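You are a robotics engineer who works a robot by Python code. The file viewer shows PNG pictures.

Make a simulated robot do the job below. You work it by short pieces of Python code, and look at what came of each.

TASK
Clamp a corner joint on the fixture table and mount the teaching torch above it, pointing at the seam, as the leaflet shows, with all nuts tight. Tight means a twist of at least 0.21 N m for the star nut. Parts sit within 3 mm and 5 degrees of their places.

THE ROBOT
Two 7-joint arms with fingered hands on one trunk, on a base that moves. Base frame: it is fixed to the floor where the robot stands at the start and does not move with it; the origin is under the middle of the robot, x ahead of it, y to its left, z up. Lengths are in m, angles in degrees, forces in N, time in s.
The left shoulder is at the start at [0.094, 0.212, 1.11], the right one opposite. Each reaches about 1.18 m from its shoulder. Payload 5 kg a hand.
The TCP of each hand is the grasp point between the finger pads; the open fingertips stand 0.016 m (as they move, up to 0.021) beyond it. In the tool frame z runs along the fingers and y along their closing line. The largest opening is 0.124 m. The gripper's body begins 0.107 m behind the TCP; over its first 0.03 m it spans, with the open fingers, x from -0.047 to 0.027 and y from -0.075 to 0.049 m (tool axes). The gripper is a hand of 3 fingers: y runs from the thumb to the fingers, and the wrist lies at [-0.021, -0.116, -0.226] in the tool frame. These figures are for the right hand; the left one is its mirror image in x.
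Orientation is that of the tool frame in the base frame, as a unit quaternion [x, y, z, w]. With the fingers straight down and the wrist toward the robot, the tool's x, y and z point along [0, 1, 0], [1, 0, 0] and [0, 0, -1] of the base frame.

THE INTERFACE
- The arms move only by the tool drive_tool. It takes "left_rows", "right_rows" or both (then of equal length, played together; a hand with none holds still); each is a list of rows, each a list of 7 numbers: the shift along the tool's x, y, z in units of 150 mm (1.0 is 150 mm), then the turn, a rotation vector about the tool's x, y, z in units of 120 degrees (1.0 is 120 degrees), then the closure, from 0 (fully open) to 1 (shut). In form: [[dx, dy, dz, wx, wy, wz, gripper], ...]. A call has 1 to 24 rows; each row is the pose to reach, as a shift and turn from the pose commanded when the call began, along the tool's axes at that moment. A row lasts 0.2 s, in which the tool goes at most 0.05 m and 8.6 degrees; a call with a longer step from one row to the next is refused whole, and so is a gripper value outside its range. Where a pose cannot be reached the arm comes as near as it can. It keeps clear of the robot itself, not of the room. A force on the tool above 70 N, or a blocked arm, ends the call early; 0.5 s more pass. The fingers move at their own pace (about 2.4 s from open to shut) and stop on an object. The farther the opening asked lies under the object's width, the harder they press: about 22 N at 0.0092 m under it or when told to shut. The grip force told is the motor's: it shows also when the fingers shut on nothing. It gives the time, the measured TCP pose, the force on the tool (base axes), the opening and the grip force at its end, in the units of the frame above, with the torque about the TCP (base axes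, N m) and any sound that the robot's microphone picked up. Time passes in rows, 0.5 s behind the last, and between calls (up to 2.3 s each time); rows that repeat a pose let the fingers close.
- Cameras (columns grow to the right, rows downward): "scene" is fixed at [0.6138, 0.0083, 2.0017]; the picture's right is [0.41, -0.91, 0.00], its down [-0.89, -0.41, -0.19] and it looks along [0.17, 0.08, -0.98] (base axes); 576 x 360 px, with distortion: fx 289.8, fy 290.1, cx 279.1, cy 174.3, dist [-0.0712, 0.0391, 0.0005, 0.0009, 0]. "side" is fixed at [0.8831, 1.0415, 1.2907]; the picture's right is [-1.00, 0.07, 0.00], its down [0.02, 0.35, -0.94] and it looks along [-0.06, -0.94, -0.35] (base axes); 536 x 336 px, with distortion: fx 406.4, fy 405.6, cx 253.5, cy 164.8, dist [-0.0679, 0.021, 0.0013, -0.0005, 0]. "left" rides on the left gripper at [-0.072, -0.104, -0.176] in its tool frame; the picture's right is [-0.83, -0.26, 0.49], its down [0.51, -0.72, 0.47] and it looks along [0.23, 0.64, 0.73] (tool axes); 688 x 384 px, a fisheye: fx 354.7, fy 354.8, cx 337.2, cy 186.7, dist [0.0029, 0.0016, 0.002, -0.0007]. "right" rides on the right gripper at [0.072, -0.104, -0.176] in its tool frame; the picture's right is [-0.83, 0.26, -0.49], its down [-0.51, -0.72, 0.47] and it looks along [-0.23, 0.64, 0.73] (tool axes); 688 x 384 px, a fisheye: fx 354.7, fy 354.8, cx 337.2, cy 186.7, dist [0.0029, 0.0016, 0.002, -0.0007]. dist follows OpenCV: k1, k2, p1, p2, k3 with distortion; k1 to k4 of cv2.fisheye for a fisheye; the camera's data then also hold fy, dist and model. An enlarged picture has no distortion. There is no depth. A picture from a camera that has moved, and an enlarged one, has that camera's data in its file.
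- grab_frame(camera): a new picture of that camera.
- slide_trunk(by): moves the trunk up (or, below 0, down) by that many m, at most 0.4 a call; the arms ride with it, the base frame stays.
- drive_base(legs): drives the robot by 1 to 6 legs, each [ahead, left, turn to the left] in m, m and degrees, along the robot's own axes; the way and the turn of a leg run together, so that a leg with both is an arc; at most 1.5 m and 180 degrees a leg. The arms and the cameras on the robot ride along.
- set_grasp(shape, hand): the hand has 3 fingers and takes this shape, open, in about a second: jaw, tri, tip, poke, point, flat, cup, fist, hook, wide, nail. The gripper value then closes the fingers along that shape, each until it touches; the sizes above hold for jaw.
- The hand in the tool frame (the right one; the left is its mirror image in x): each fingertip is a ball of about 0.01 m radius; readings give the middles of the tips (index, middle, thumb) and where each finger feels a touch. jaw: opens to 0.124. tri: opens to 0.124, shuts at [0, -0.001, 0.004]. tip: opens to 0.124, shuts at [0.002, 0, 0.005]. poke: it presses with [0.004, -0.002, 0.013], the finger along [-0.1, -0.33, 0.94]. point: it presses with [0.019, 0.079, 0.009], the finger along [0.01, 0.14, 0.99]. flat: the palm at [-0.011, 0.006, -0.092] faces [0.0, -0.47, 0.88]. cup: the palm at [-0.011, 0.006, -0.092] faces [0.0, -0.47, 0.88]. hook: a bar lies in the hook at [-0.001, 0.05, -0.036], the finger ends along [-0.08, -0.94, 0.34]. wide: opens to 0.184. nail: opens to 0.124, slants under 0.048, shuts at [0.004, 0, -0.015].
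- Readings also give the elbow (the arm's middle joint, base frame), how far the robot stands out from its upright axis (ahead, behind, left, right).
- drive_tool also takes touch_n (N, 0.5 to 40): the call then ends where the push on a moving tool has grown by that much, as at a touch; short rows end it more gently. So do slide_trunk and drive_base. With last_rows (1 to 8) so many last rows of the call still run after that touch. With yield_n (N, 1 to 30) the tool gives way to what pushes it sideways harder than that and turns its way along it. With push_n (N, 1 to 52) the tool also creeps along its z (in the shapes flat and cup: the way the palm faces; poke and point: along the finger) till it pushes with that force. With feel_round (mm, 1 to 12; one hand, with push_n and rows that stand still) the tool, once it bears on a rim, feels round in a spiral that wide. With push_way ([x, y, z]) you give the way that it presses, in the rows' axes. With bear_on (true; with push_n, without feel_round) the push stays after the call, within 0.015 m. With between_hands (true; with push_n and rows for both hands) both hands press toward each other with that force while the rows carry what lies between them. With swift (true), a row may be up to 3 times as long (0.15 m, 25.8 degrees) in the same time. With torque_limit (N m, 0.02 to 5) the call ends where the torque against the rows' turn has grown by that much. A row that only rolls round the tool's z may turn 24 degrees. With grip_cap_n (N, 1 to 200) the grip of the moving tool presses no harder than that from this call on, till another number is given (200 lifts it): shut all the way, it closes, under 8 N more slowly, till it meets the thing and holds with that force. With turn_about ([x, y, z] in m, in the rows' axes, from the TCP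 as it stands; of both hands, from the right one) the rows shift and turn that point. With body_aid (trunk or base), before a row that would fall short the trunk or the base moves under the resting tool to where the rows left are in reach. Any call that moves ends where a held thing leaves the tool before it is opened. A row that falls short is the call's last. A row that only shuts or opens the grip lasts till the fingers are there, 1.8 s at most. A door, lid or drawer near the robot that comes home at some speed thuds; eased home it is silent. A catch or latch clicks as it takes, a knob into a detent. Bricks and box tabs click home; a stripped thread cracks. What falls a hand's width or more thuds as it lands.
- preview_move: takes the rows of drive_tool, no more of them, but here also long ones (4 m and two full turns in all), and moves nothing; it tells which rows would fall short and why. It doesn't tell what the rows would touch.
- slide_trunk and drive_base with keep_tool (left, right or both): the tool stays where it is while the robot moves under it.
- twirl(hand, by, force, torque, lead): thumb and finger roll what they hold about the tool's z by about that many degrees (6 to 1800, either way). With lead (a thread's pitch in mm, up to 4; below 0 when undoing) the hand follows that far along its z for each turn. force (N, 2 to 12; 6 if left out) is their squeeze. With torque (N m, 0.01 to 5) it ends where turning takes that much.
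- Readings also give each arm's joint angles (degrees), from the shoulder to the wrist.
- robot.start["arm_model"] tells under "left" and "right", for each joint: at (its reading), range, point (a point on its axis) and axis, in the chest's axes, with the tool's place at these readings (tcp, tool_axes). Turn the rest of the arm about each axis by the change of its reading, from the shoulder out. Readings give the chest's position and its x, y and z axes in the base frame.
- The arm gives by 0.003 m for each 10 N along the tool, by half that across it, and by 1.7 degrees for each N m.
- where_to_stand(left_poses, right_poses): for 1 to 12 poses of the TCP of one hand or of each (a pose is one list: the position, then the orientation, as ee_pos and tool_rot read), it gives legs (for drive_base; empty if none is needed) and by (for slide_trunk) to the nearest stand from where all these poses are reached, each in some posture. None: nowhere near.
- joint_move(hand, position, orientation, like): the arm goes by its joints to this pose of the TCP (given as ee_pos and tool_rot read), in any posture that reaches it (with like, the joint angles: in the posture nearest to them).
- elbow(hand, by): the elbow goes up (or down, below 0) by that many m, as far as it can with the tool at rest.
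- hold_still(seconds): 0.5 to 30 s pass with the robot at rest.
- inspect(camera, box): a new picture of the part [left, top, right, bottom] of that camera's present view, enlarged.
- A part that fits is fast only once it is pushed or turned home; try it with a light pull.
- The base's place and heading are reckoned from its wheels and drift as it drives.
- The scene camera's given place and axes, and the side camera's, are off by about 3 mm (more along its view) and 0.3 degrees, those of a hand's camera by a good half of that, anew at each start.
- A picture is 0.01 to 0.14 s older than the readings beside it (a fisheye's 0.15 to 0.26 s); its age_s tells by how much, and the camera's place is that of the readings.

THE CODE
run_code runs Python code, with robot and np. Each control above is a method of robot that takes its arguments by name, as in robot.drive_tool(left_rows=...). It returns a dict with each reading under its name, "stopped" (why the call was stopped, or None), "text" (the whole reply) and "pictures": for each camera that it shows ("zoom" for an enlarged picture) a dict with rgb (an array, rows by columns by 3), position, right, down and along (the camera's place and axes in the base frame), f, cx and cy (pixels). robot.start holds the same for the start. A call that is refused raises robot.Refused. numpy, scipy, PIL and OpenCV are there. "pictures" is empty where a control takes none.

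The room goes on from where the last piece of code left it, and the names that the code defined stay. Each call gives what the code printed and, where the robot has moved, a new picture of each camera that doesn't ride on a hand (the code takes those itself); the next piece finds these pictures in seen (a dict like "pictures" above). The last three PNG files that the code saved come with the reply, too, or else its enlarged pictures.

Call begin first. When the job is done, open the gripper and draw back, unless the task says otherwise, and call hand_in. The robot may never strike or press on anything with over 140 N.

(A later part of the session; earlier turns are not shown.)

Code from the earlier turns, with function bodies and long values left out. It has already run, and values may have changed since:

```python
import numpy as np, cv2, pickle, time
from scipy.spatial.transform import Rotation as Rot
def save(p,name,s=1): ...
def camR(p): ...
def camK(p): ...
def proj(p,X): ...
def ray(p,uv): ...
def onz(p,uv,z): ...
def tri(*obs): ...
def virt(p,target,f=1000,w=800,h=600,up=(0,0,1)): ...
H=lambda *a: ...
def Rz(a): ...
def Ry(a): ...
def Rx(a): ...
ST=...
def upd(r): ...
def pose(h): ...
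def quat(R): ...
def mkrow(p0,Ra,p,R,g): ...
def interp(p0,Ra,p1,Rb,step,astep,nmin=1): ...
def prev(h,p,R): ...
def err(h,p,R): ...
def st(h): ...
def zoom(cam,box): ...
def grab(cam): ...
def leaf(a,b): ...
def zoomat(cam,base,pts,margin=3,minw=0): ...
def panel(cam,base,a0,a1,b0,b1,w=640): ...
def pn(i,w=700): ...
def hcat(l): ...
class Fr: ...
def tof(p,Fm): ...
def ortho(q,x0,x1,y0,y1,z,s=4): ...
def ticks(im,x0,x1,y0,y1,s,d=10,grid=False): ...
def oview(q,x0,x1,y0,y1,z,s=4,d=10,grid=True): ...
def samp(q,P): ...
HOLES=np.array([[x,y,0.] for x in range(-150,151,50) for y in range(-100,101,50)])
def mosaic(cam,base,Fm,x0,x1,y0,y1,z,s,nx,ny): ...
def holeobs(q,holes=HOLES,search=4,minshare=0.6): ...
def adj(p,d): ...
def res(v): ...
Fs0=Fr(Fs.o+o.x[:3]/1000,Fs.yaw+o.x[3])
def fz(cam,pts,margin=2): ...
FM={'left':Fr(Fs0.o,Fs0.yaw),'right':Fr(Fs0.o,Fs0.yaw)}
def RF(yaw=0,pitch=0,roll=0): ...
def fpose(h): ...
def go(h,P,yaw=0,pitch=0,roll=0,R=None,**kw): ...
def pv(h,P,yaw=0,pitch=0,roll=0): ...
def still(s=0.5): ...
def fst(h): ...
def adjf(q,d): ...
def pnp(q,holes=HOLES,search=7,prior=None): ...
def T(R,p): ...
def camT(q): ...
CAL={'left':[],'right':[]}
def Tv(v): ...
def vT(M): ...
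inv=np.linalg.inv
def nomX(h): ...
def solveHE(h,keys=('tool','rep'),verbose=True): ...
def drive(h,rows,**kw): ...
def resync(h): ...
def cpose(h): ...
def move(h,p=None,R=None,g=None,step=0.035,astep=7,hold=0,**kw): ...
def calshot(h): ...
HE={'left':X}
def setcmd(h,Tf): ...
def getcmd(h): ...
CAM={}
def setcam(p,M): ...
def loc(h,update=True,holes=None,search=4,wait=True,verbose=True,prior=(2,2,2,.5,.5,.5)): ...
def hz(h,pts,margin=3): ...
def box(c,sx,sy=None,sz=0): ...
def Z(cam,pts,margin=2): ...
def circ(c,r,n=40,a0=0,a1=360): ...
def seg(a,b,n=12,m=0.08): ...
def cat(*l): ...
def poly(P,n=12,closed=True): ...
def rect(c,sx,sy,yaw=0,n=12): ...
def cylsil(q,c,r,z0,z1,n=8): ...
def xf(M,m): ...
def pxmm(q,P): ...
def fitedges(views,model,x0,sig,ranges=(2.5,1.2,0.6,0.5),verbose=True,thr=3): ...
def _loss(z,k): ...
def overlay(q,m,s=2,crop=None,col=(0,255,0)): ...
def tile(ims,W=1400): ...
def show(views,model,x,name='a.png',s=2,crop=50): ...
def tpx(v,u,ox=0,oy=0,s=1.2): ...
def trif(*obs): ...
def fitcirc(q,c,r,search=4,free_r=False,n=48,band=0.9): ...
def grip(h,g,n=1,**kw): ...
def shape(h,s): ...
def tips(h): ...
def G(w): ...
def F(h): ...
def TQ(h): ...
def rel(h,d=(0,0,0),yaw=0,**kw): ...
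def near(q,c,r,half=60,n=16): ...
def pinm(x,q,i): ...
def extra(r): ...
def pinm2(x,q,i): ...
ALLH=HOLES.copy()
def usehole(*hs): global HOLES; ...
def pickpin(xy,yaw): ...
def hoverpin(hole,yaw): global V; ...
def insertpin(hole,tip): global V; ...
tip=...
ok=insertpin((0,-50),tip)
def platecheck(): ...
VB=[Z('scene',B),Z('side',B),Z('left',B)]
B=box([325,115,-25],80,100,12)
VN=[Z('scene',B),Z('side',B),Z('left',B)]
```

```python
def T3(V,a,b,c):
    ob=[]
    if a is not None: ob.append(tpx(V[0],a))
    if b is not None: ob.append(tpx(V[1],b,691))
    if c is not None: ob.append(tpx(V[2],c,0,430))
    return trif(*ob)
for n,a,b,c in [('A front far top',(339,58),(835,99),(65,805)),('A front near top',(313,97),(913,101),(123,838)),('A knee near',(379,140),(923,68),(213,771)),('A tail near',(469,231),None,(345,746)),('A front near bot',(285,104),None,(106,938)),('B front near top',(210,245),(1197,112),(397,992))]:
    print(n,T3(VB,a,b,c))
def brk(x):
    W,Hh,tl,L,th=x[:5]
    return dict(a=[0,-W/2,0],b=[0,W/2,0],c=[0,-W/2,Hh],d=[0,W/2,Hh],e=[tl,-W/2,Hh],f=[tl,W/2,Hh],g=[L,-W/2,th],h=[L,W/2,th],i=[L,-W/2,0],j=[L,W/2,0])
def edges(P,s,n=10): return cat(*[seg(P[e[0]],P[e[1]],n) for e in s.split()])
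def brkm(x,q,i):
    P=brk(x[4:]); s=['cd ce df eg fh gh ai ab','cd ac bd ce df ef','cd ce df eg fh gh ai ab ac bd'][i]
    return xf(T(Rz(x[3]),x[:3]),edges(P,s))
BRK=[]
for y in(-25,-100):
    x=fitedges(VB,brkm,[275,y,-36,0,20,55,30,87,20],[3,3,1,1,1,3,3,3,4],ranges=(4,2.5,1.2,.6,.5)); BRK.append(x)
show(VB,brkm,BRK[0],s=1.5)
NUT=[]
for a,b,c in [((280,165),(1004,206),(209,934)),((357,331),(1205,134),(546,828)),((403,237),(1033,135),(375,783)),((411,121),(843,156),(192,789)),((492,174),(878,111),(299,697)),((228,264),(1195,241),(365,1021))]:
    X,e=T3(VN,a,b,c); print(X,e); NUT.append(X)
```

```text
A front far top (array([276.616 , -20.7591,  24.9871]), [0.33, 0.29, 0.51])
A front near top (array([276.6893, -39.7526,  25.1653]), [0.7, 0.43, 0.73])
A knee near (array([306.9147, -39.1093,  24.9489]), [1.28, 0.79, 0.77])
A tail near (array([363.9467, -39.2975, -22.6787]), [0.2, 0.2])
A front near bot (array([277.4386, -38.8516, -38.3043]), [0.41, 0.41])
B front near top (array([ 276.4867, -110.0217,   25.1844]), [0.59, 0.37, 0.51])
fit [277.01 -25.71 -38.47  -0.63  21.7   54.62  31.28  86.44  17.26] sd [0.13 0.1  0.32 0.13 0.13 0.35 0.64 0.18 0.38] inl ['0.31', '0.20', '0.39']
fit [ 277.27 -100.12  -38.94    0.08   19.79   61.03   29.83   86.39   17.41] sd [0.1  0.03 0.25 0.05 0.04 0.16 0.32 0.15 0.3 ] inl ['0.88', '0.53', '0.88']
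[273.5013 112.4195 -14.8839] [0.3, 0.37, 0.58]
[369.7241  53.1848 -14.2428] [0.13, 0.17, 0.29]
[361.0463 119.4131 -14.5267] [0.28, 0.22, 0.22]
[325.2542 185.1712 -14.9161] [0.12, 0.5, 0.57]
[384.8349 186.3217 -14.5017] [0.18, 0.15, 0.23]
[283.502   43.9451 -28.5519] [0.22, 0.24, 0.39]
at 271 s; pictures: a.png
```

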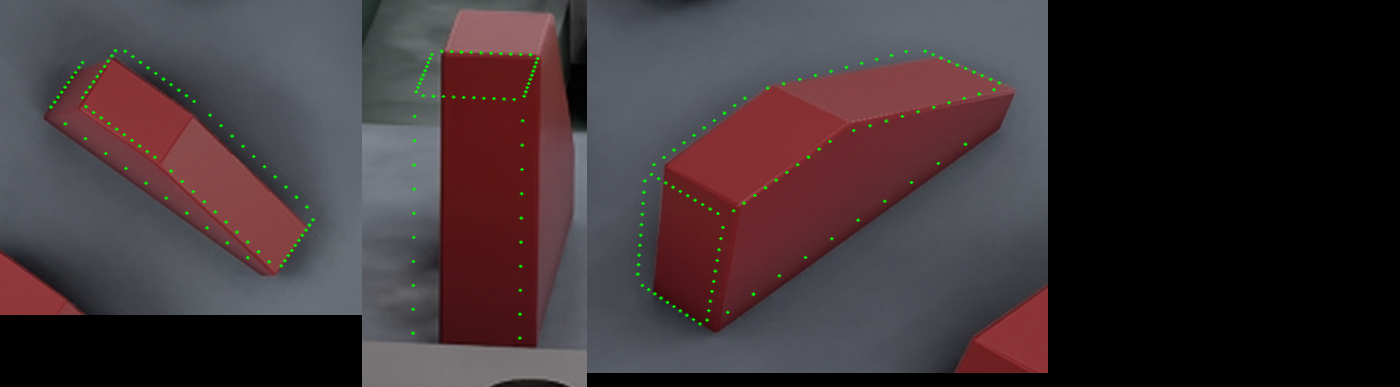

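```python
BRK=[]
for y in(-30,-100):
    x=fitedges(VB,brkm,[276.7,y,-36,0,20,61,30,87,14],[1,1,1,1,1,1,1,1,2],ranges=(1.2,.8,.5)); BRK.append(x)
show(VB,brkm,BRK[0],s=2); show(VB,brkm,BRK[1],'b.png',s=2)
```

```text
fit [276.23 -30.47 -36.62   0.12  19.29  62.34  29.81  87.29  15.24] sd [0.06 0.04 0.16 0.06 0.06 0.16 0.25 0.12 0.24] inl ['0.89', '0.70', '0.67']
fit [ 276.16 -100.54  -36.45    0.14   19.71   62.19   29.98   87.54   14.86] sd [0.06 0.03 0.18 0.08 0.05 0.16 0.28 0.12 0.25] inl ['0.97', '0.58', '0.69']
at 271 s; pictures: a.png, b.png
```

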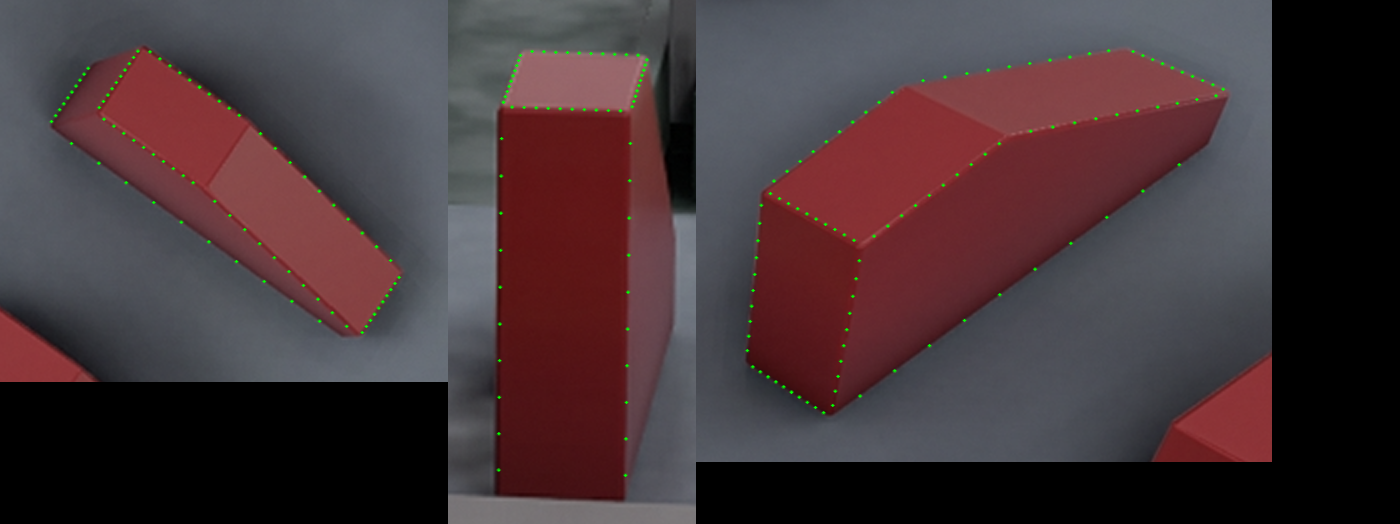

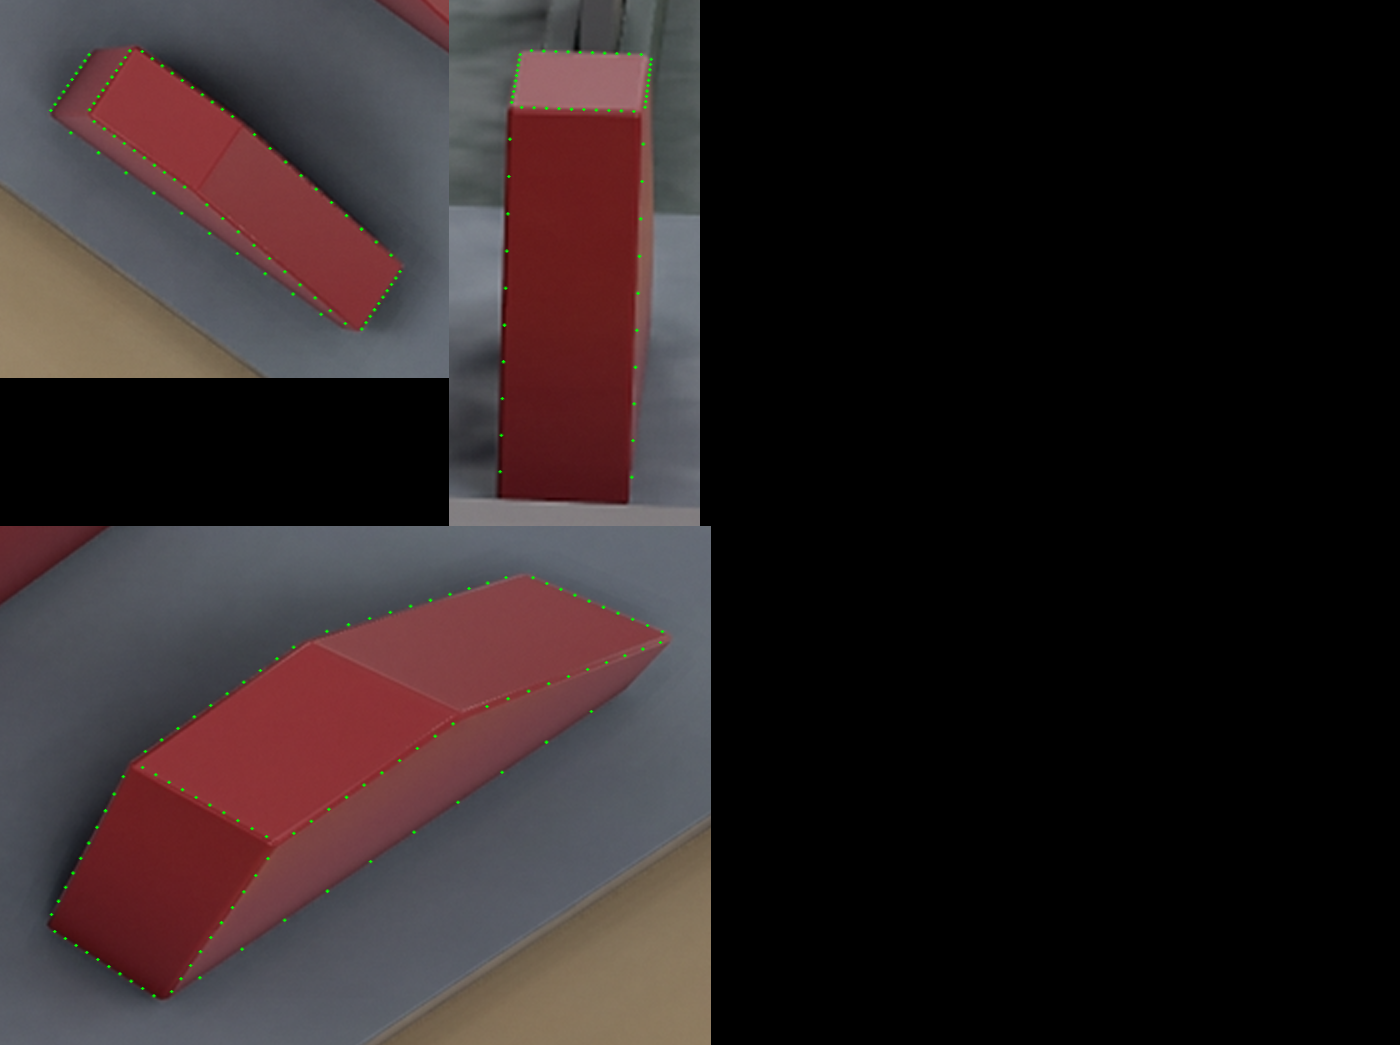

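```python
go('left',[-170,-60,150],-15); loc('left')
shape('right','tri'); grip('right',G(40))
go('right',[308,-30.3,140],0); loc('right')
go('right',[308,-30.3,55],0,step=0.02); q=loc('right'); fst('right'); save(q,'a.png',2); print(ST['right_joint angles'])
```

```text
loc left holes 30 0.08 TCP [-169.69  -57.68  149.23] ypr [-15.21  -0.27  -0.22] true-cmd [ 0.31  2.32 -0.77]
loc right holes 20 0.08 TCP [307.77 -27.9  139.17] ypr [-0.02 -0.16  0.31] true-cmd [-0.23  2.4  -0.83]
loc right holes 13 0.05 TCP [308.52 -30.24  55.27] ypr [ 0.03  0.03 -0.15] true-cmd [0.52 0.06 0.27]
r t 280.9 P [307.4 -29.2  56.7] ypr [ 0.    0.03 -0.32] F [-0.6  0.2  0.5] T [-0.02  0.04 -0.01] w 0.0404 gf 0.0
[115.8, 72.6, -92.9, 124.9, 54.7, -65.2, 60.4]
at 281 s; pictures: scene, side, a.png
```

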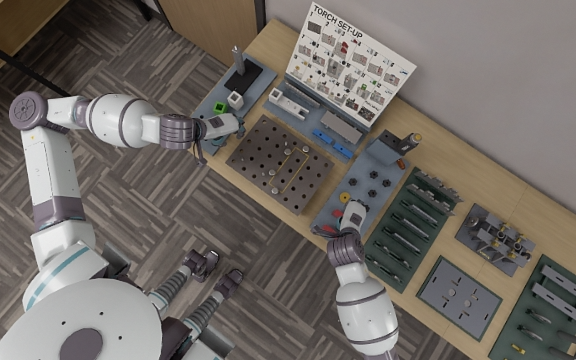

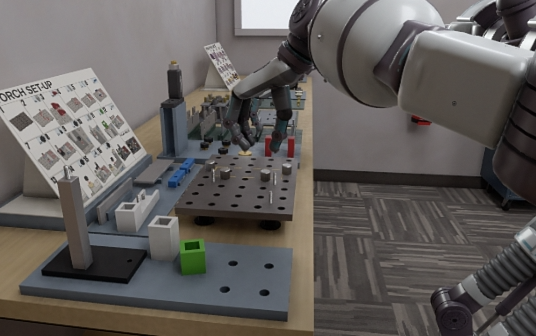

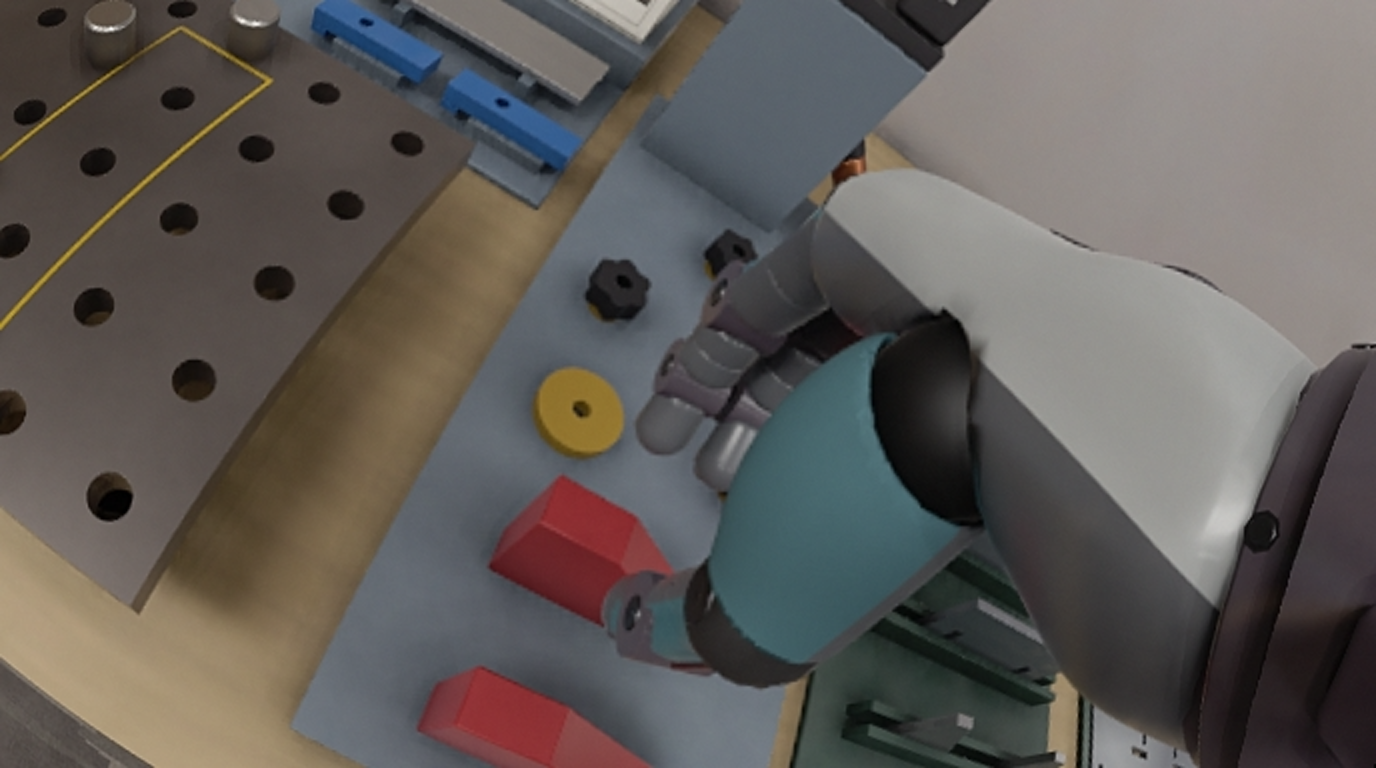

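```python
r=go('right',[308,-30.3,5],0,step=0.005,touch_n=5); fst('right')
if not r['stopped']:
    grip('right',1,4,grip_cap_n=20); fst('right'); print(ST.get('right_touch'))
    loc('right',update=False); Tg=CAM['right'][2].copy()
    rel('right',[0,0,25],step=0.004); fst('right'); rel('right',[0,0,80],step=0.015); fst('right')
    go('right',[108,50,110],0,step=0.02); loc('right'); go('right',[108,50,64],0,step=0.01); loc('right'); fst('right')
    loc('left'); Mb=CAM['right'][2]@inv(Tg)@T(Rz(0.1),[276.2,-30.3,-36.2]); print(vT(Mb))
    B=box(Mb[:3,3]+[43,0,22],50,15,45)
    V=[Z('right',B),Z('left',B),Z('side',B),Z('scene',B)]
    save(tile([overlay(v,None,1) for v in V]),'a.png')
```

```text
r t 283.5 P [308.2 -29.1   4.9] ypr [ 0.    0.03 -0.32] F [-0.5  0.7  0.2] T [0.   0.   0.02] w 0.0404 gf 0.1
r t 285.4 P [308.4 -29.1   5.1] ypr [ 0.    0.03 -0.32] F [0.  0.4 0.3] T [ 0.04  0.01 -0.04] w 0.0153 gf 20.0
[[0.0129, 0.0105, 0.005], [-0.0119, 0.0105, 0.0056], [-0.0002, -0.0095, 0.0038]]
loc right holes 9 0.06 TCP [308.3  -30.14   4.64] ypr [-0.03  0.08 -0.16] true-cmd [ 0.3   0.16 -0.36]
r t 287.7 P [308.1 -29.5  30.6] ypr [ 0.    0.03 -0.32] F [-0.1 -0.4 -2.9] T [-0.02  0.03 -0.01] w 0.015 gf 19.8
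r t 289.3 P [307.6 -29.5 109.7] ypr [ 0.09  0.03 -0.32] F [-0.  -0.8 -2.5] T [0.05 0.03 0.03] w 0.015 gf 20.3
loc right holes 18 0.08 TCP [108.25  49.34 109.61] ypr [-0.01  0.19  0.21] true-cmd [ 0.25 -0.66 -0.39]
loc right holes 15 0.08 TCP [107.61  50.48  64.14] ypr [ 0.01 -0.24 -0.06] true-cmd [-0.39  0.48  0.14]
r t 294.6 P [107.8  51.4  65.6] ypr [ 0.09  0.02 -0.16] F [ 0.9 -0.9 -3.2] T [ 0.03 -0.    0.  ] w 0.0151 gf 19.7
loc left holes 29 0.08 TCP [-169.85  -57.59  148.99] ypr [-15.19  -0.24  -0.22] true-cmd [-0.16  0.09 -0.23]
[75.4373 50.0746 23.3553 -0.3193  0.0976  0.135 ]
at 295 s; pictures: scene, side, a.png
```

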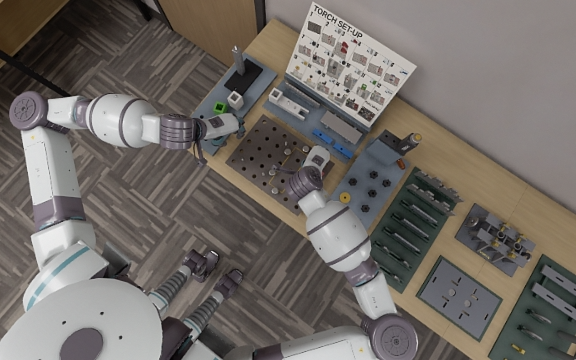

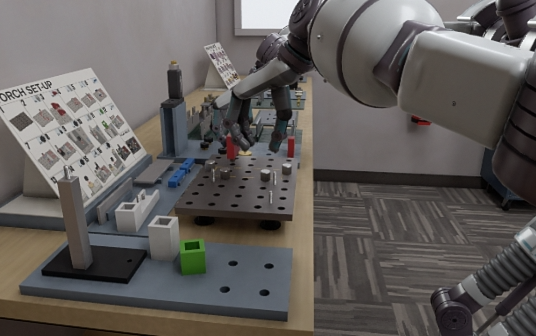

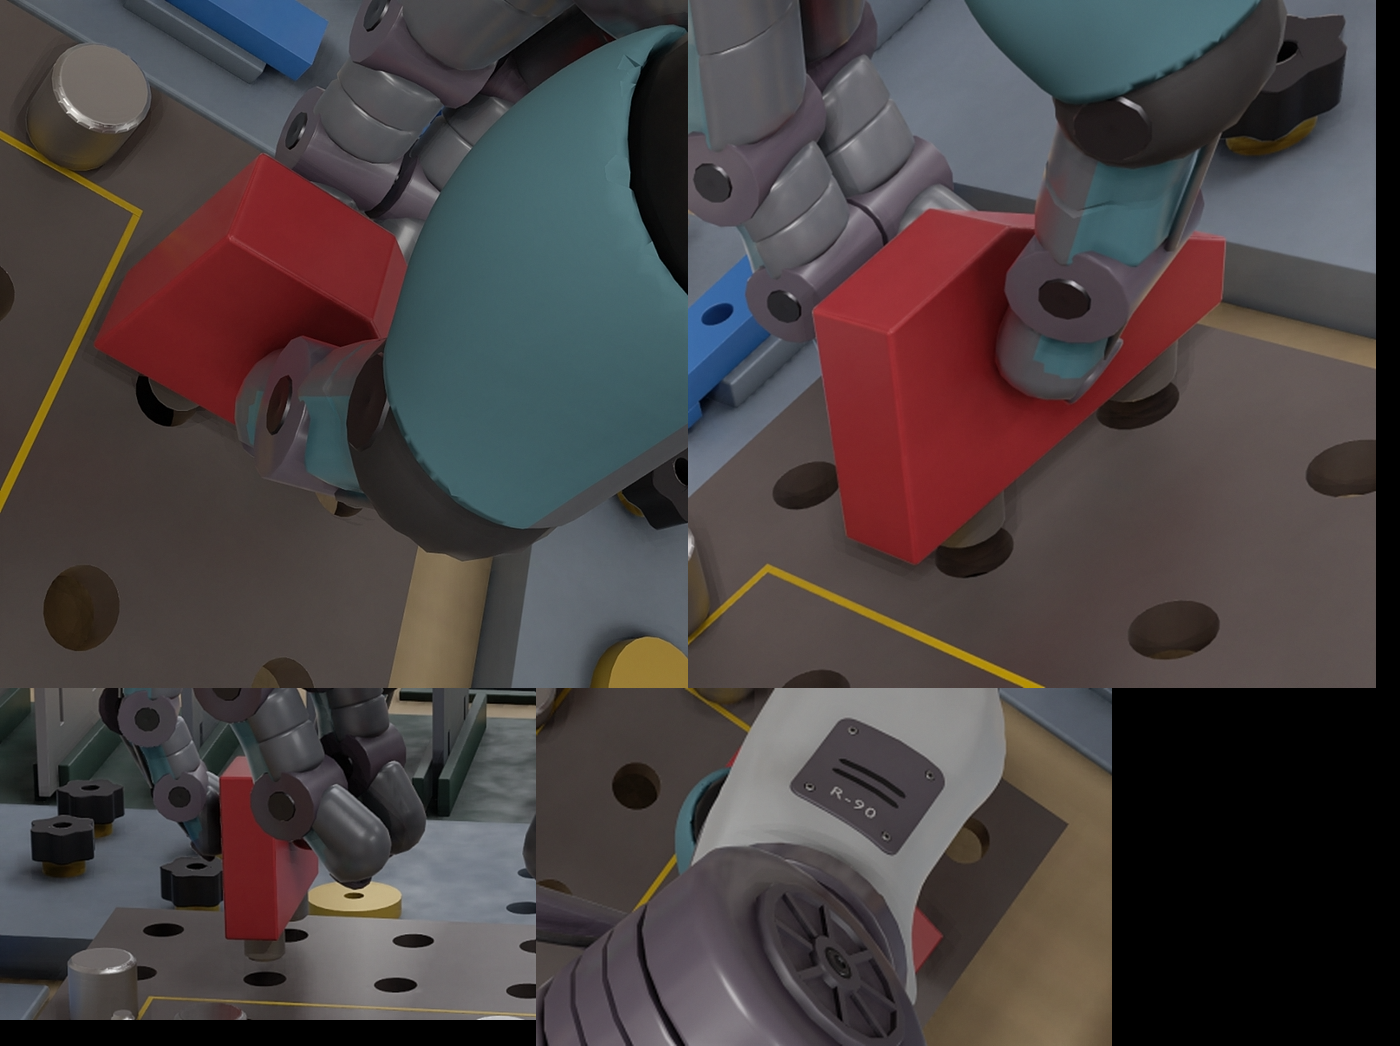

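```python
def locq(q,M): return dict(position=M[:3,:3].T@(q['position']-M[:3,3]))
def brkm2(x,q,i):
    M=Tv(x[:6]); P=brk([19.7,62,30,87.4,15]); ql=locq(q,M); a=x[6]; L=x[7]
    if i==0: m=cat(edges(P,'cd ac bd ce df ab'),seg([1,-9.85,0],[25,-9.85,0]),near(ql,[a,0,-L],7.8,50))
    elif i==1: m=cat(edges(P,'cd ac bd ce df ab ai gi'),near(ql,[a,0,-L],7.8,70),near(ql,[a+50,0,-L],7.8,70))
    elif i==2: m=cat(edges(P,'ac bd ab'),near(ql,[a,0,-L],7.8,70),cylsil(ql,[a,0],7.8,-L+1,-7))
    else: return None
    return xf(M,m)
x=fitedges(V,brkm2,[*vT(Mb),23.8,14.3],[2,2,2,2,2,2,1,1],ranges=(2,1.2,.8,.5)); show(V,brkm2,x,s=1.3)
```

```text
fit [74.23 49.8  24.42 -0.94  1.87 -0.55 24.75 13.62] sd [0.07 0.06 0.11 0.09 0.06 0.05 0.12 0.13] inl ['0.39', '0.58', '0.74']
at 295 s; pictures: a.png
```

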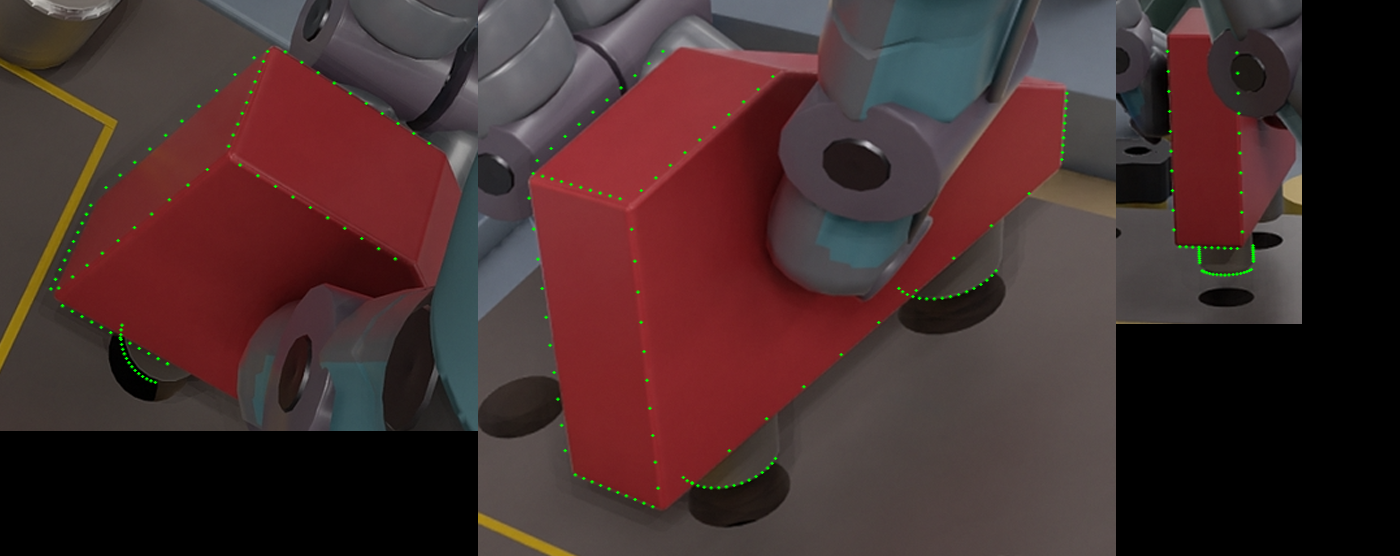

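```python
for h,v in(('right',V[0]),('left',V[1])): print(h,np.degrees(Rot.from_matrix(camR(CAM[h][1]).T@camR(v)).as_rotvec()),v['f'],v['cx'],v['cy'])
def hz(h,pts,margin=3):
    p,q,Tt=CAM[h]; z=zoomat(h,q,np.array(pts,float),margin)
    Rrel=camR(p).T@camR(z)
    if np.degrees(Rot.from_matrix(Rrel).magnitude())<1: Rrel=np.eye(3)
    return setcam(z,T(camR(q)@Rrel,q['position']))
V=[Z('right',B),Z('left',B),Z('side',B)]
for v in V[:2]:
    for o_ in holeobs(v,HOLES,search=2): print(np.round(o_[2]-o_[0],2)[:2],end=' ')
    print()
x=fitedges(V,brkm2,[75.5,50,24,0,0.5,0,23.8,14.3],[2,2,2,2,2,2,1,1],ranges=(3,2,1.2,.8,.5)); show(V,brkm2,x,s=1.3)
```

```text
right [-0.0051 -0.0009 -0.007 ] 1081.5 323.1 96.8
left [0. 0. 0.] 1602.4 -640.6 1093.8
[ 0.58 -0.11] 
[-0.38 -0.95] [-0.49 -1.23] [-0.6  -1.42] [-0.61 -1.24] 
fit [74.21 49.79 24.48 -0.94  1.88 -0.55 24.78 13.67] sd [0.06 0.06 0.1  0.08 0.06 0.05 0.13 0.12] inl ['0.42', '0.56', '0.74']
at 295 s; pictures: a.png
```

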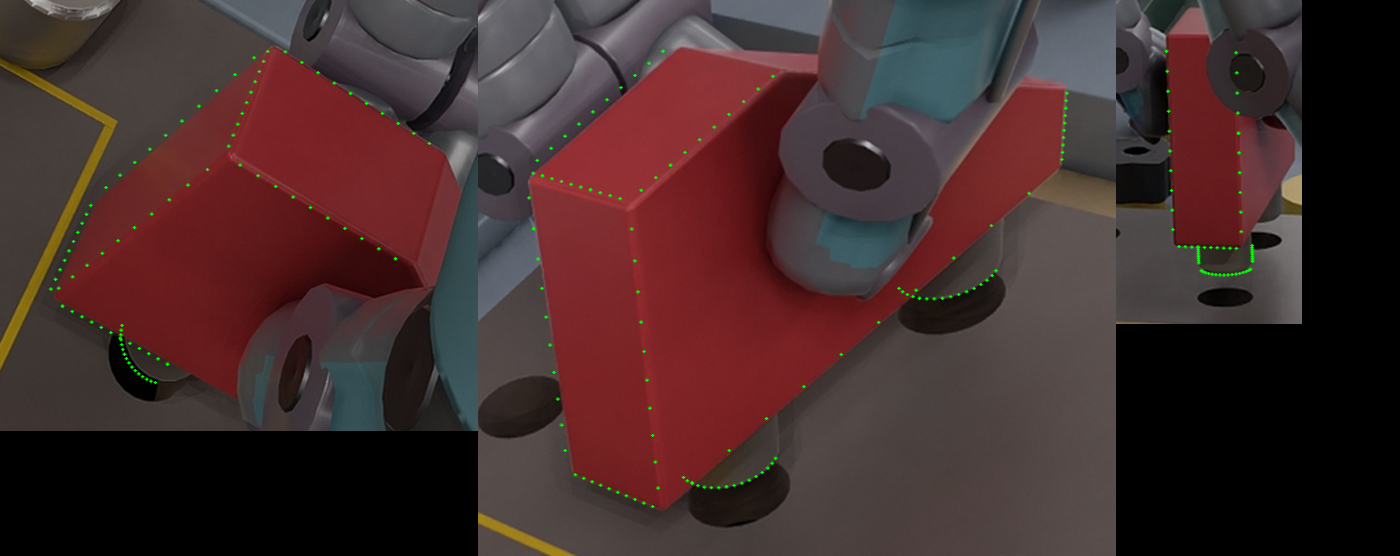

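```python
OFF={}
for h in('left','right'):
    p,q,Tt=CAM[h]; OFF[h]=[]
    for o_ in holeobs(q,HOLES,search=1)[::2]:
        z=hz(h,box(o_[0],14,14),margin=6 if len(OFF[h])%2 else 50); c,r_,e,n=fitcirc(z,o_[2],8,search=2)
        if n>0.6:
            d=proj(q,c)[0]-o_[1]; OFF[h].append(np.r_[o_[1],d]); print(h,np.round(o_[1]),np.round(d,2),round(z['f']),round(n,2))
```

```text
left [454. 325.] [0.5  0.48] 1294 0.9
left [393. 253.] [0.77 0.57] 2566 1.0
left [495. 288.] [0.59 0.58] 1183 0.96
left [429. 220.] [0.72 0.63] 2566 1.0
left [377. 168.] [0.79 0.59] 1799 1.0
left [497. 217.] [0.65 0.57] 2566 1.0
left [433. 162.] [0.78 0.75] 1633 1.0
left [568. 212.] [0.41 0.62] 2566 1.0
left [436. 113.] [0.83 0.61] 1601 0.96
left [525. 126.] [0.51 0.64] 2566 1.0
left [623. 144.] [0.21 0.45] 780 1.0
left [550.  98.] [0.53 0.62] 2566 1.0
left [487.  65.] [0.76 0.83] 1316 0.88
left [607.  92.] [0.42 0.51] 2566 0.96
left [540.  57.] [0.34 0.51] 1051 0.67
right [ 25. 112.] [0.29 0.09] 957 0.98
right [ 24. 191.] [0.38 0.27] 1846 1.0
right [105. 102.] [0.38 0.3 ] 883 1.0
right [ 74. 230.] [0.48 0.22] 1878 1.0
right [151. 132.] [0.61 0.26] 1114 1.0
right [202. 164.] [0.87 0.58] 2566 1.0
right [228. 248.] [0.57 0.39] 1363 1.0
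right [324. 367.] [0.77 0.46] 2566 1.0
at 295 s; pictures: 500_zoom.png, 501_zoom.png, 502_zoom.png
```

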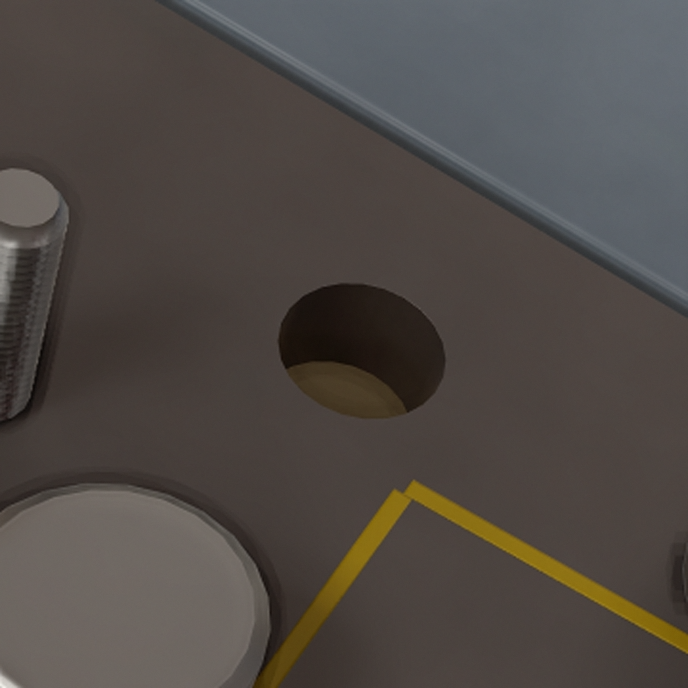

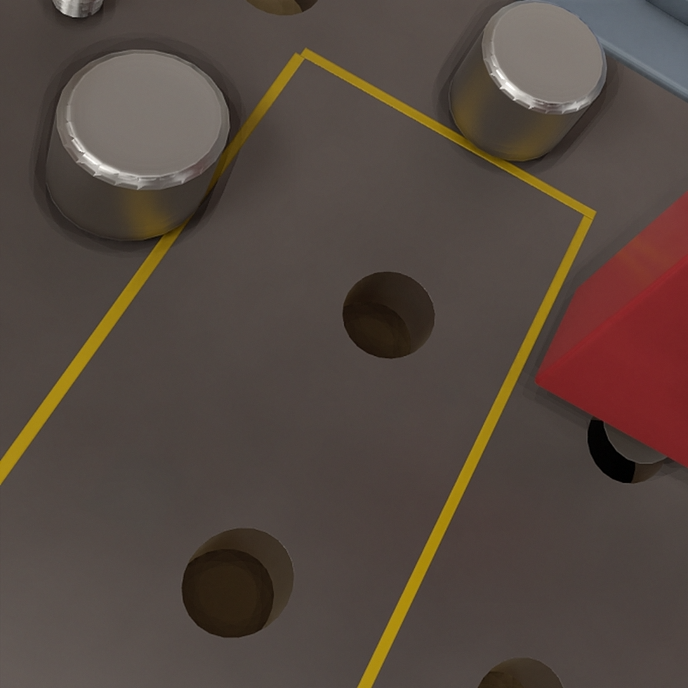

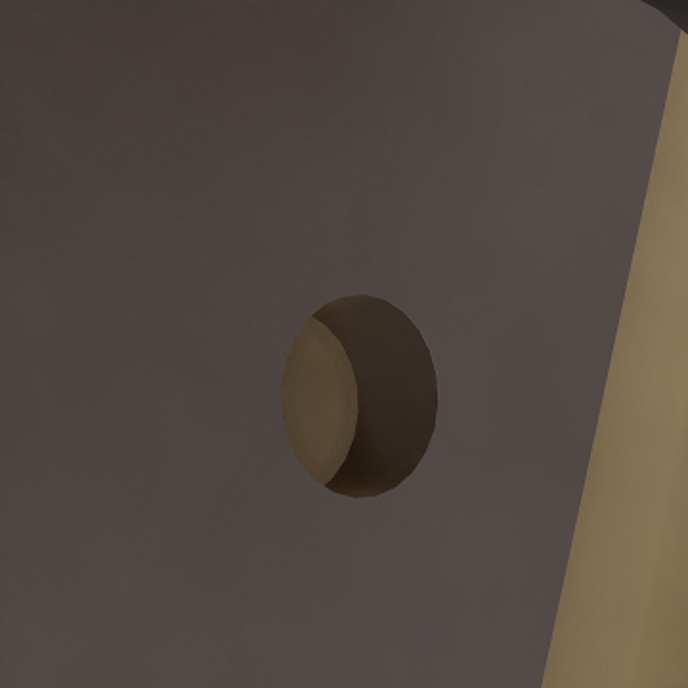

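```python
DEL={}
for h in('left','right'):
    p,q,Tt=CAM[h]; O=np.array(OFF[h]); Rc=camR(q)
    a=ray(q,O[:,:2])@Rc; b=ray(q,O[:,:2]+O[:,2:])@Rc
    d=(b[:,:2]/b[:,2:]-a[:,:2]/a[:,2:])*354.7; print(h,d.mean(0),d.std(0)); DEL[h]=np.median(d,0)/354.7
DELTA=(DEL['left']*2+DEL['right'])/3; print(DELTA*354.7)
_proj0=proj; _ray0=ray
def proj(p,X):
    if p.get('model')!='fisheye': return _proj0(p,X)
    X=np.atleast_2d(np.asarray(X,float)); R=camR(p); o=np.asarray(p['position']); c=(X-o)@R
    c[:,:2]-=DELTA*c[:,2:]; return _proj0(p,o+c@R.T)
def ray(p,uv):
    d=_ray0(p,uv)
    if p.get('model')!='fisheye': return d
    R=camR(p); c=d@R; c[:,:2]+=DELTA*c[:,2:]; d=c@R.T; return d/np.linalg.norm(d,axis=1,keepdims=True)
HEold=dict(HE)
for h in('left','right'):
    es=[]
    for c in CAL[h]:
        q,n,e=pnp(setcam(c['pic'],c['true']),ALLH,search=1.5); c['true']=camT(q); es.append(e)
    Y,X,X0=solveHE(h,('tool','rep','cmd'),verbose=False); print(h,np.mean(es),vT(Y),vT(inv(X0)@X),'tool shift',vT(HEold[h]@inv(X))); HE[h]=X
    v=vT(Y); FM[h]=Fr(Fs0.w(-v[:3]),FM[h].yaw)
loc('left'); loc('right')
V=[Z('right',B),Z('left',B),Z('side',B)]
for v in V:
    for o_ in holeobs(v,HOLES,search=2): print(np.round(o_[2]-o_[0],2)[:2],end=' ')
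    print()
x=fitedges(V,brkm2,[75.5,50,24,0,0.5,0,23.8,14.3],[2,2,2,2,2,2,1,1],ranges=(3,2,1.2,.8,.5)); show(V,brkm2,x,s=1.3)
```

```text
left [0.7179 0.6703] [0.1465 0.0878]
right [0.8095 0.398 ] [0.1253 0.141 ]
[0.8002 0.5511]
left 0.07996434004078562 [ 1.8584  2.4179 -1.375   0.0107  0.0224  0.083 ] [ 0.567  -0.96   -0.1117 -0.0711  0.0247 -0.1065] tool shift [-0.0552 -0.3075  1.5922  0.0824 -0.099  -0.0787]
right 0.08036046921218998 [ 1.9571  2.7581 -1.2855  0.0125  0.0296 -0.1198] [-1.3005  1.1788  0.4635  0.0231  0.0412 -0.1762] tool shift [-0.4537 -0.0475 -0.2309  0.0329 -0.0872 -0.0641]
loc left holes 29 0.07 TCP [-169.91  -57.7   148.28] ypr [-15.09  -0.24  -0.23] true-cmd [-0.02 -0.14  0.02]
loc right holes 15 0.06 TCP [107.51  50.29  64.23] ypr [ 0.09 -0.09 -0.2 ] true-cmd [-0.01 -0.18  0.22]
[-0.   -0.14] 
[-0.18  0.02] [-0.26 -0.12] [-0.32 -0.09] [-0.29 -0.15] 
[-0.27 -0.12] [-0.15 -0.14] [-0.22 -0.1 ] [-0.26 -0.14] 
fit [74.43 49.82 24.47 -0.31  1.33  0.   24.68 13.85] sd [0.04 0.05 0.07 0.06 0.05 0.06 0.11 0.11] inl ['0.84', '0.67', '0.56']
at 296 s; pictures: scene, side, a.png
```

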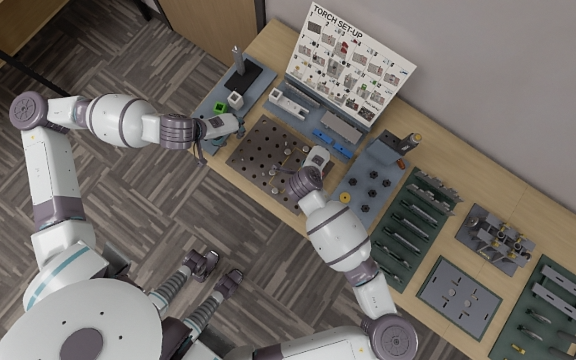

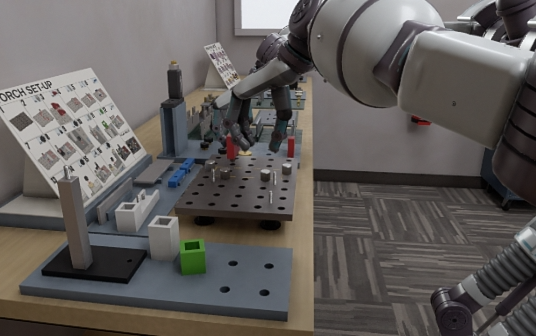

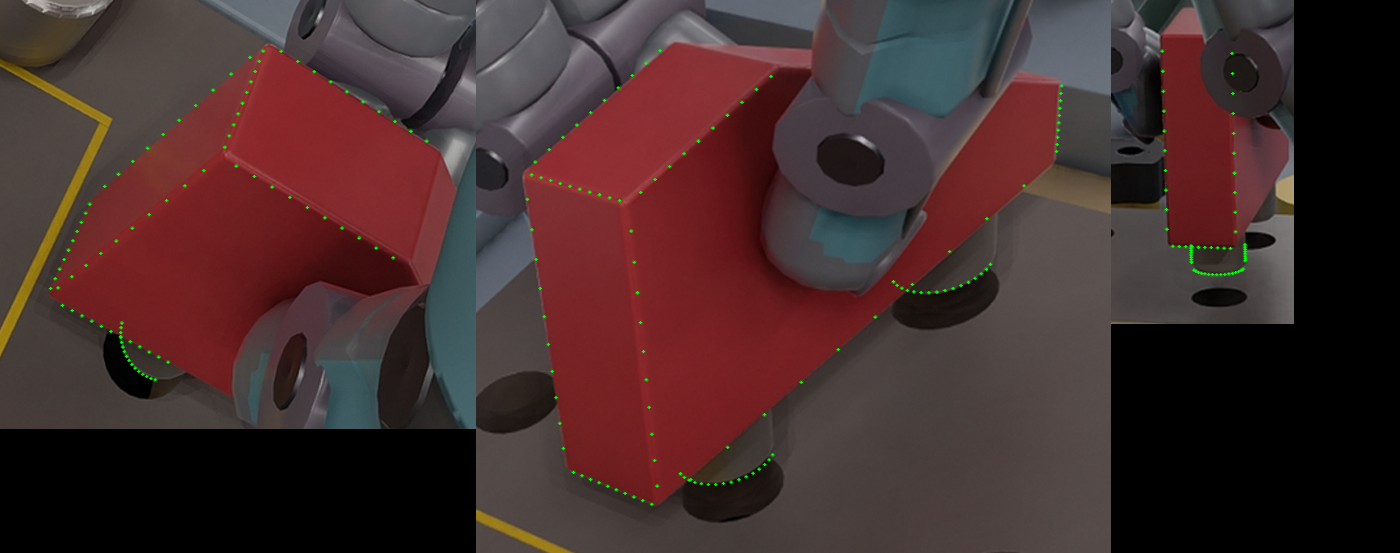

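```python
def place(h,Mb,Md,**kw):
    Tn=Md@inv(Mb)@getcmd(h); return go(h,Tn[:3,3],R=Tn[:3,:3],**kw)
Mb=Tv(x[:6]); Mh=inv(CAM['right'][2])@Mb
place('right',Mb,Tv([75.6,50,17.5,0,0,0]),step=0.003,astep=0.5); loc('right',update=False); print(vT(CAM['right'][2]@Mh))
r=rel('right',[0,0,-19],step=0.002,touch_n=5); fst('right'); loc('right',update=False); print(vT(CAM['right'][2]@Mh))
B=box([119,50,25],50,15,40); V=[Z('right',B),Z('left',B),Z('side',B)]
x=fitedges(V,brkm2,[*vT(CAM['right'][2]@Mh),24.4,14],[2,2,2,2,2,2,.01,.01],ranges=(2,1.2,.8,.5)); show(V,brkm2,x,s=1.3)
```

```text
loc right holes 15 0.06 TCP [107.99  50.49  58.03] ypr [ 0.05  0.2  -1.5 ] true-cmd [0.24 0.24 0.02]
[75.8173 50.2515 17.5292 -0.0142  0.025  -0.0435]
r t 299.9 P [108.2  51.   40.3] ypr [ 0.17  0.23 -1.52] F [ 1.4 -0.7  2.8] T [0.   0.04 0.02] w 0.0147 gf 20.1
loc right holes 15 0.04 TCP [107.88  50.62  40.52] ypr [ 0.06  0.29 -1.44] true-cmd [0.13 0.37 1.51]
[75.6743 50.4429  0.054   0.082   0.0824 -0.0296]
fit [75.94 50.94 -0.41  0.52 -0.39 -0.27 24.4  14.  ] sd [0.05 0.06 0.07 0.05 0.05 0.06 0.01 0.01] inl ['0.64', '0.58', '0.31']
at 300 s; pictures: scene, side, a.png
```

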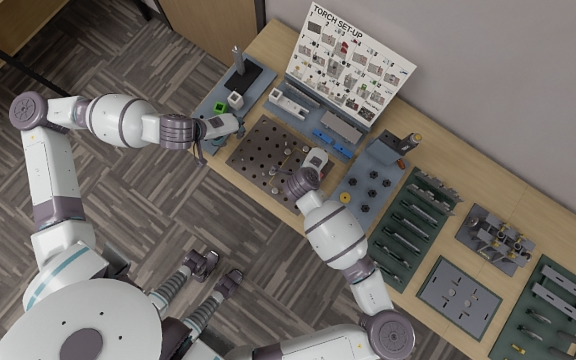

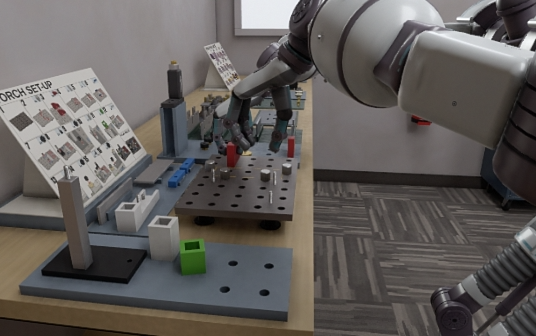

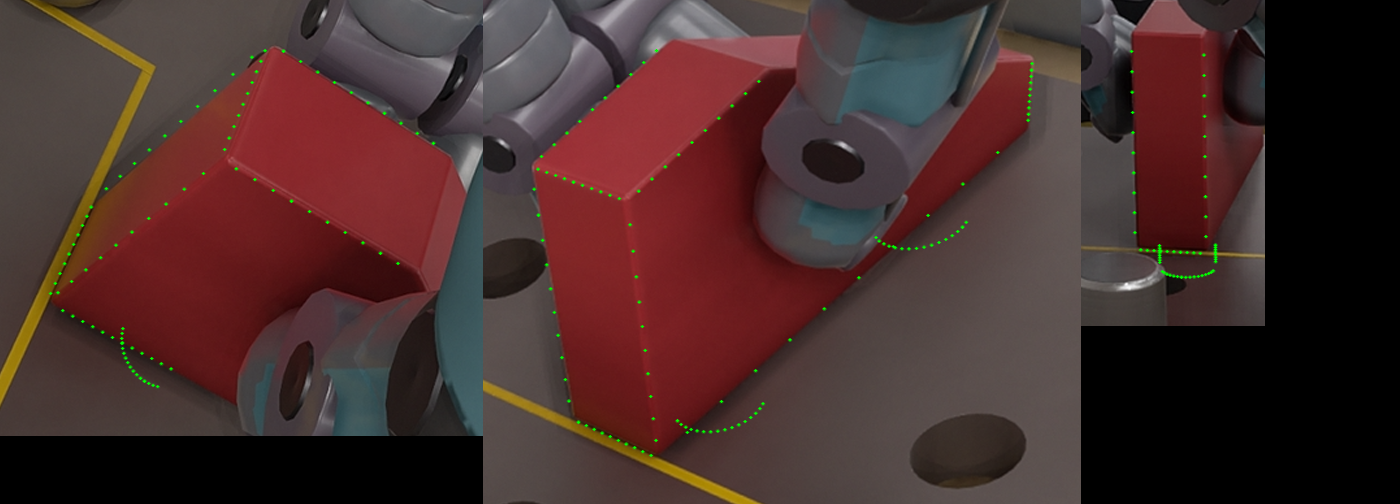

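```python
rel('right',[1.0,-0.3,0.7],step=0.001); fst('right')
grip('right',G(40)); rel('right',[0,0,70],step=0.012); usehole((100,50),(150,50)); loc('right')
def brkm3(x,q,i):
    M=Tv(x[:6]); P=brk([19.7,62,30,87.4,15])
    return xf(M,edges(P,['cd ac bd ce df ab ai','cd ac bd ce df ab ai gi eg','ac bd cd'][i]))
V=[Z('right',B),Z('left',B),Z('side',B)]
x=fitedges(V,brkm3,[76.3,50.3,0,0,0,0],[1,1,.5,.5,.5,1],ranges=(1.2,.8,.5)); show(V,brkm3,x,'b.png',s=1)
go('right',[308,-100.4,120],0); go('right',[308,-100.4,55],0,step=0.02); loc('right')
r=go('right',[309,-100.4,5],0,step=0.005,touch_n=5); fst('right')
if not r['stopped']:
    grip('right',1,4,grip_cap_n=20); fst('right'); print(ST.get('right_touch'))
    loc('right',update=False); Tg=CAM['right'][2].copy()
    rel('right',[0,0,25],step=0.004); fst('right'); rel('right',[0,0,80],step=0.015); fst('right')
    go('right',[108.5,-50,110],0,step=0.02); loc('right'); go('right',[108.5,-50,64],0,step=0.01); loc('right'); fst('right')
    loc('left'); Mb=CAM['right'][2]@inv(Tg)@T(Rz(0.1),[276.2,-100.4,-36.2]); print(vT(Mb))
    B=box(Mb[:3,3]+[43,0,22],50,15,45)
    V=[Z('right',B),Z('left',B),Z('side',B)]
    x=fitedges(V,brkm2,[*vT(Mb),24.4,14],[2,2,2,2,2,2,1,1],ranges=(3,2,1.2,.8,.5)); show(V,brkm2,x,s=1.3)
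```

```text
r t 301.0 P [108.4  50.6  40.3] ypr [ 0.26  0.23 -1.52] F [-3.2  0.7  0. ] T [0.   0.04 0.03] w 0.0147 gf 20.1
loc right holes 18 0.08 TCP [109.16  49.48 110.31] ypr [ 0.03  0.34 -1.58] true-cmd [ 0.41 -0.48  0.59]
fit [75.94 50.28 -0.21  0.36  0.48  0.05] sd [0.04 0.09 0.07 0.08 0.05 0.07] inl ['0.73', '0.72', '0.87']
loc right holes 11 0.05 TCP [ 307.91 -100.25   54.76] ypr [ 0.16  0.1  -0.12] true-cmd [-0.09  0.15 -0.24]
r t 311.9 P [ 308.5 -100.8    4.6] ypr [ 0.17 -0.35  0.29] F [ 0.4 -0.2  0.9] T [-0.01 -0.   -0.01] w 0.0392 gf 0.1
r t 313.8 P [ 308.4 -100.6    4.4] ypr [ 0.25 -0.19  0.31] F [-1.7  1.4 -0.5] T [ 0.05 -0.05  0.04] w 0.0152 gf 20.3
[[0.0113, 0.0101, 0.0038], [-0.0121, 0.0105, 0.0057], [-0.0003, -0.0106, 0.0032]]
loc right holes 7 0.05 TCP [308.48 -99.98   4.55] ypr [ 0.23 -0.12  0.21] true-cmd [-0.52  0.42 -0.45]
r t 316.2 P [309.4 -98.7  31.3] ypr [-0.16 -0.18  0.15] F [ 0.  -0.1 -1.6] T [-0.02  0.04 -0.01] w 0.0131 gf 19.4
r t 317.8 P [ 309.2 -100.1  110.1] ypr [-0.16 -0.1   0.23] F [ 0.7 -0.2 -2.5] T [0.04 0.04 0.  ] w 0.0124 gf 19.7
loc right holes 24 0.06 TCP [109.41 -47.94 109.81] ypr [-0.26 -0.2   0.28] true-cmd [ 0.91  2.06 -0.19]
loc right holes 22 0.05 TCP [108.43 -51.44  63.97] ypr [ 0.3   0.07 -0.1 ] true-cmd [-0.07 -1.44 -0.03]
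r t 323.0 P [108.1 -49.8  64.4] ypr [0.25 0.   0.  ] F [-0.3  0.6 -2.3] T [ 0.   -0.02  0.  ] w 0.0134 gf 19.7
loc left holes 24 0.06 TCP [-169.88  -57.7   148.4 ] ypr [-15.09  -0.26  -0.22] true-cmd [ 0.03 -0.    0.12]
[ 76.3663 -51.7552  23.0464   0.1911  -0.3089   0.1607]
fit [ 75.73 -53.28  24.27  -1.57   0.27   1.02  24.09  13.77] sd [0.05 0.04 0.08 0.06 0.06 0.07 0.12 0.14] inl ['0.60', '0.54', '0.71']
at 324 s; pictures: scene, side, b.png, a.png
```

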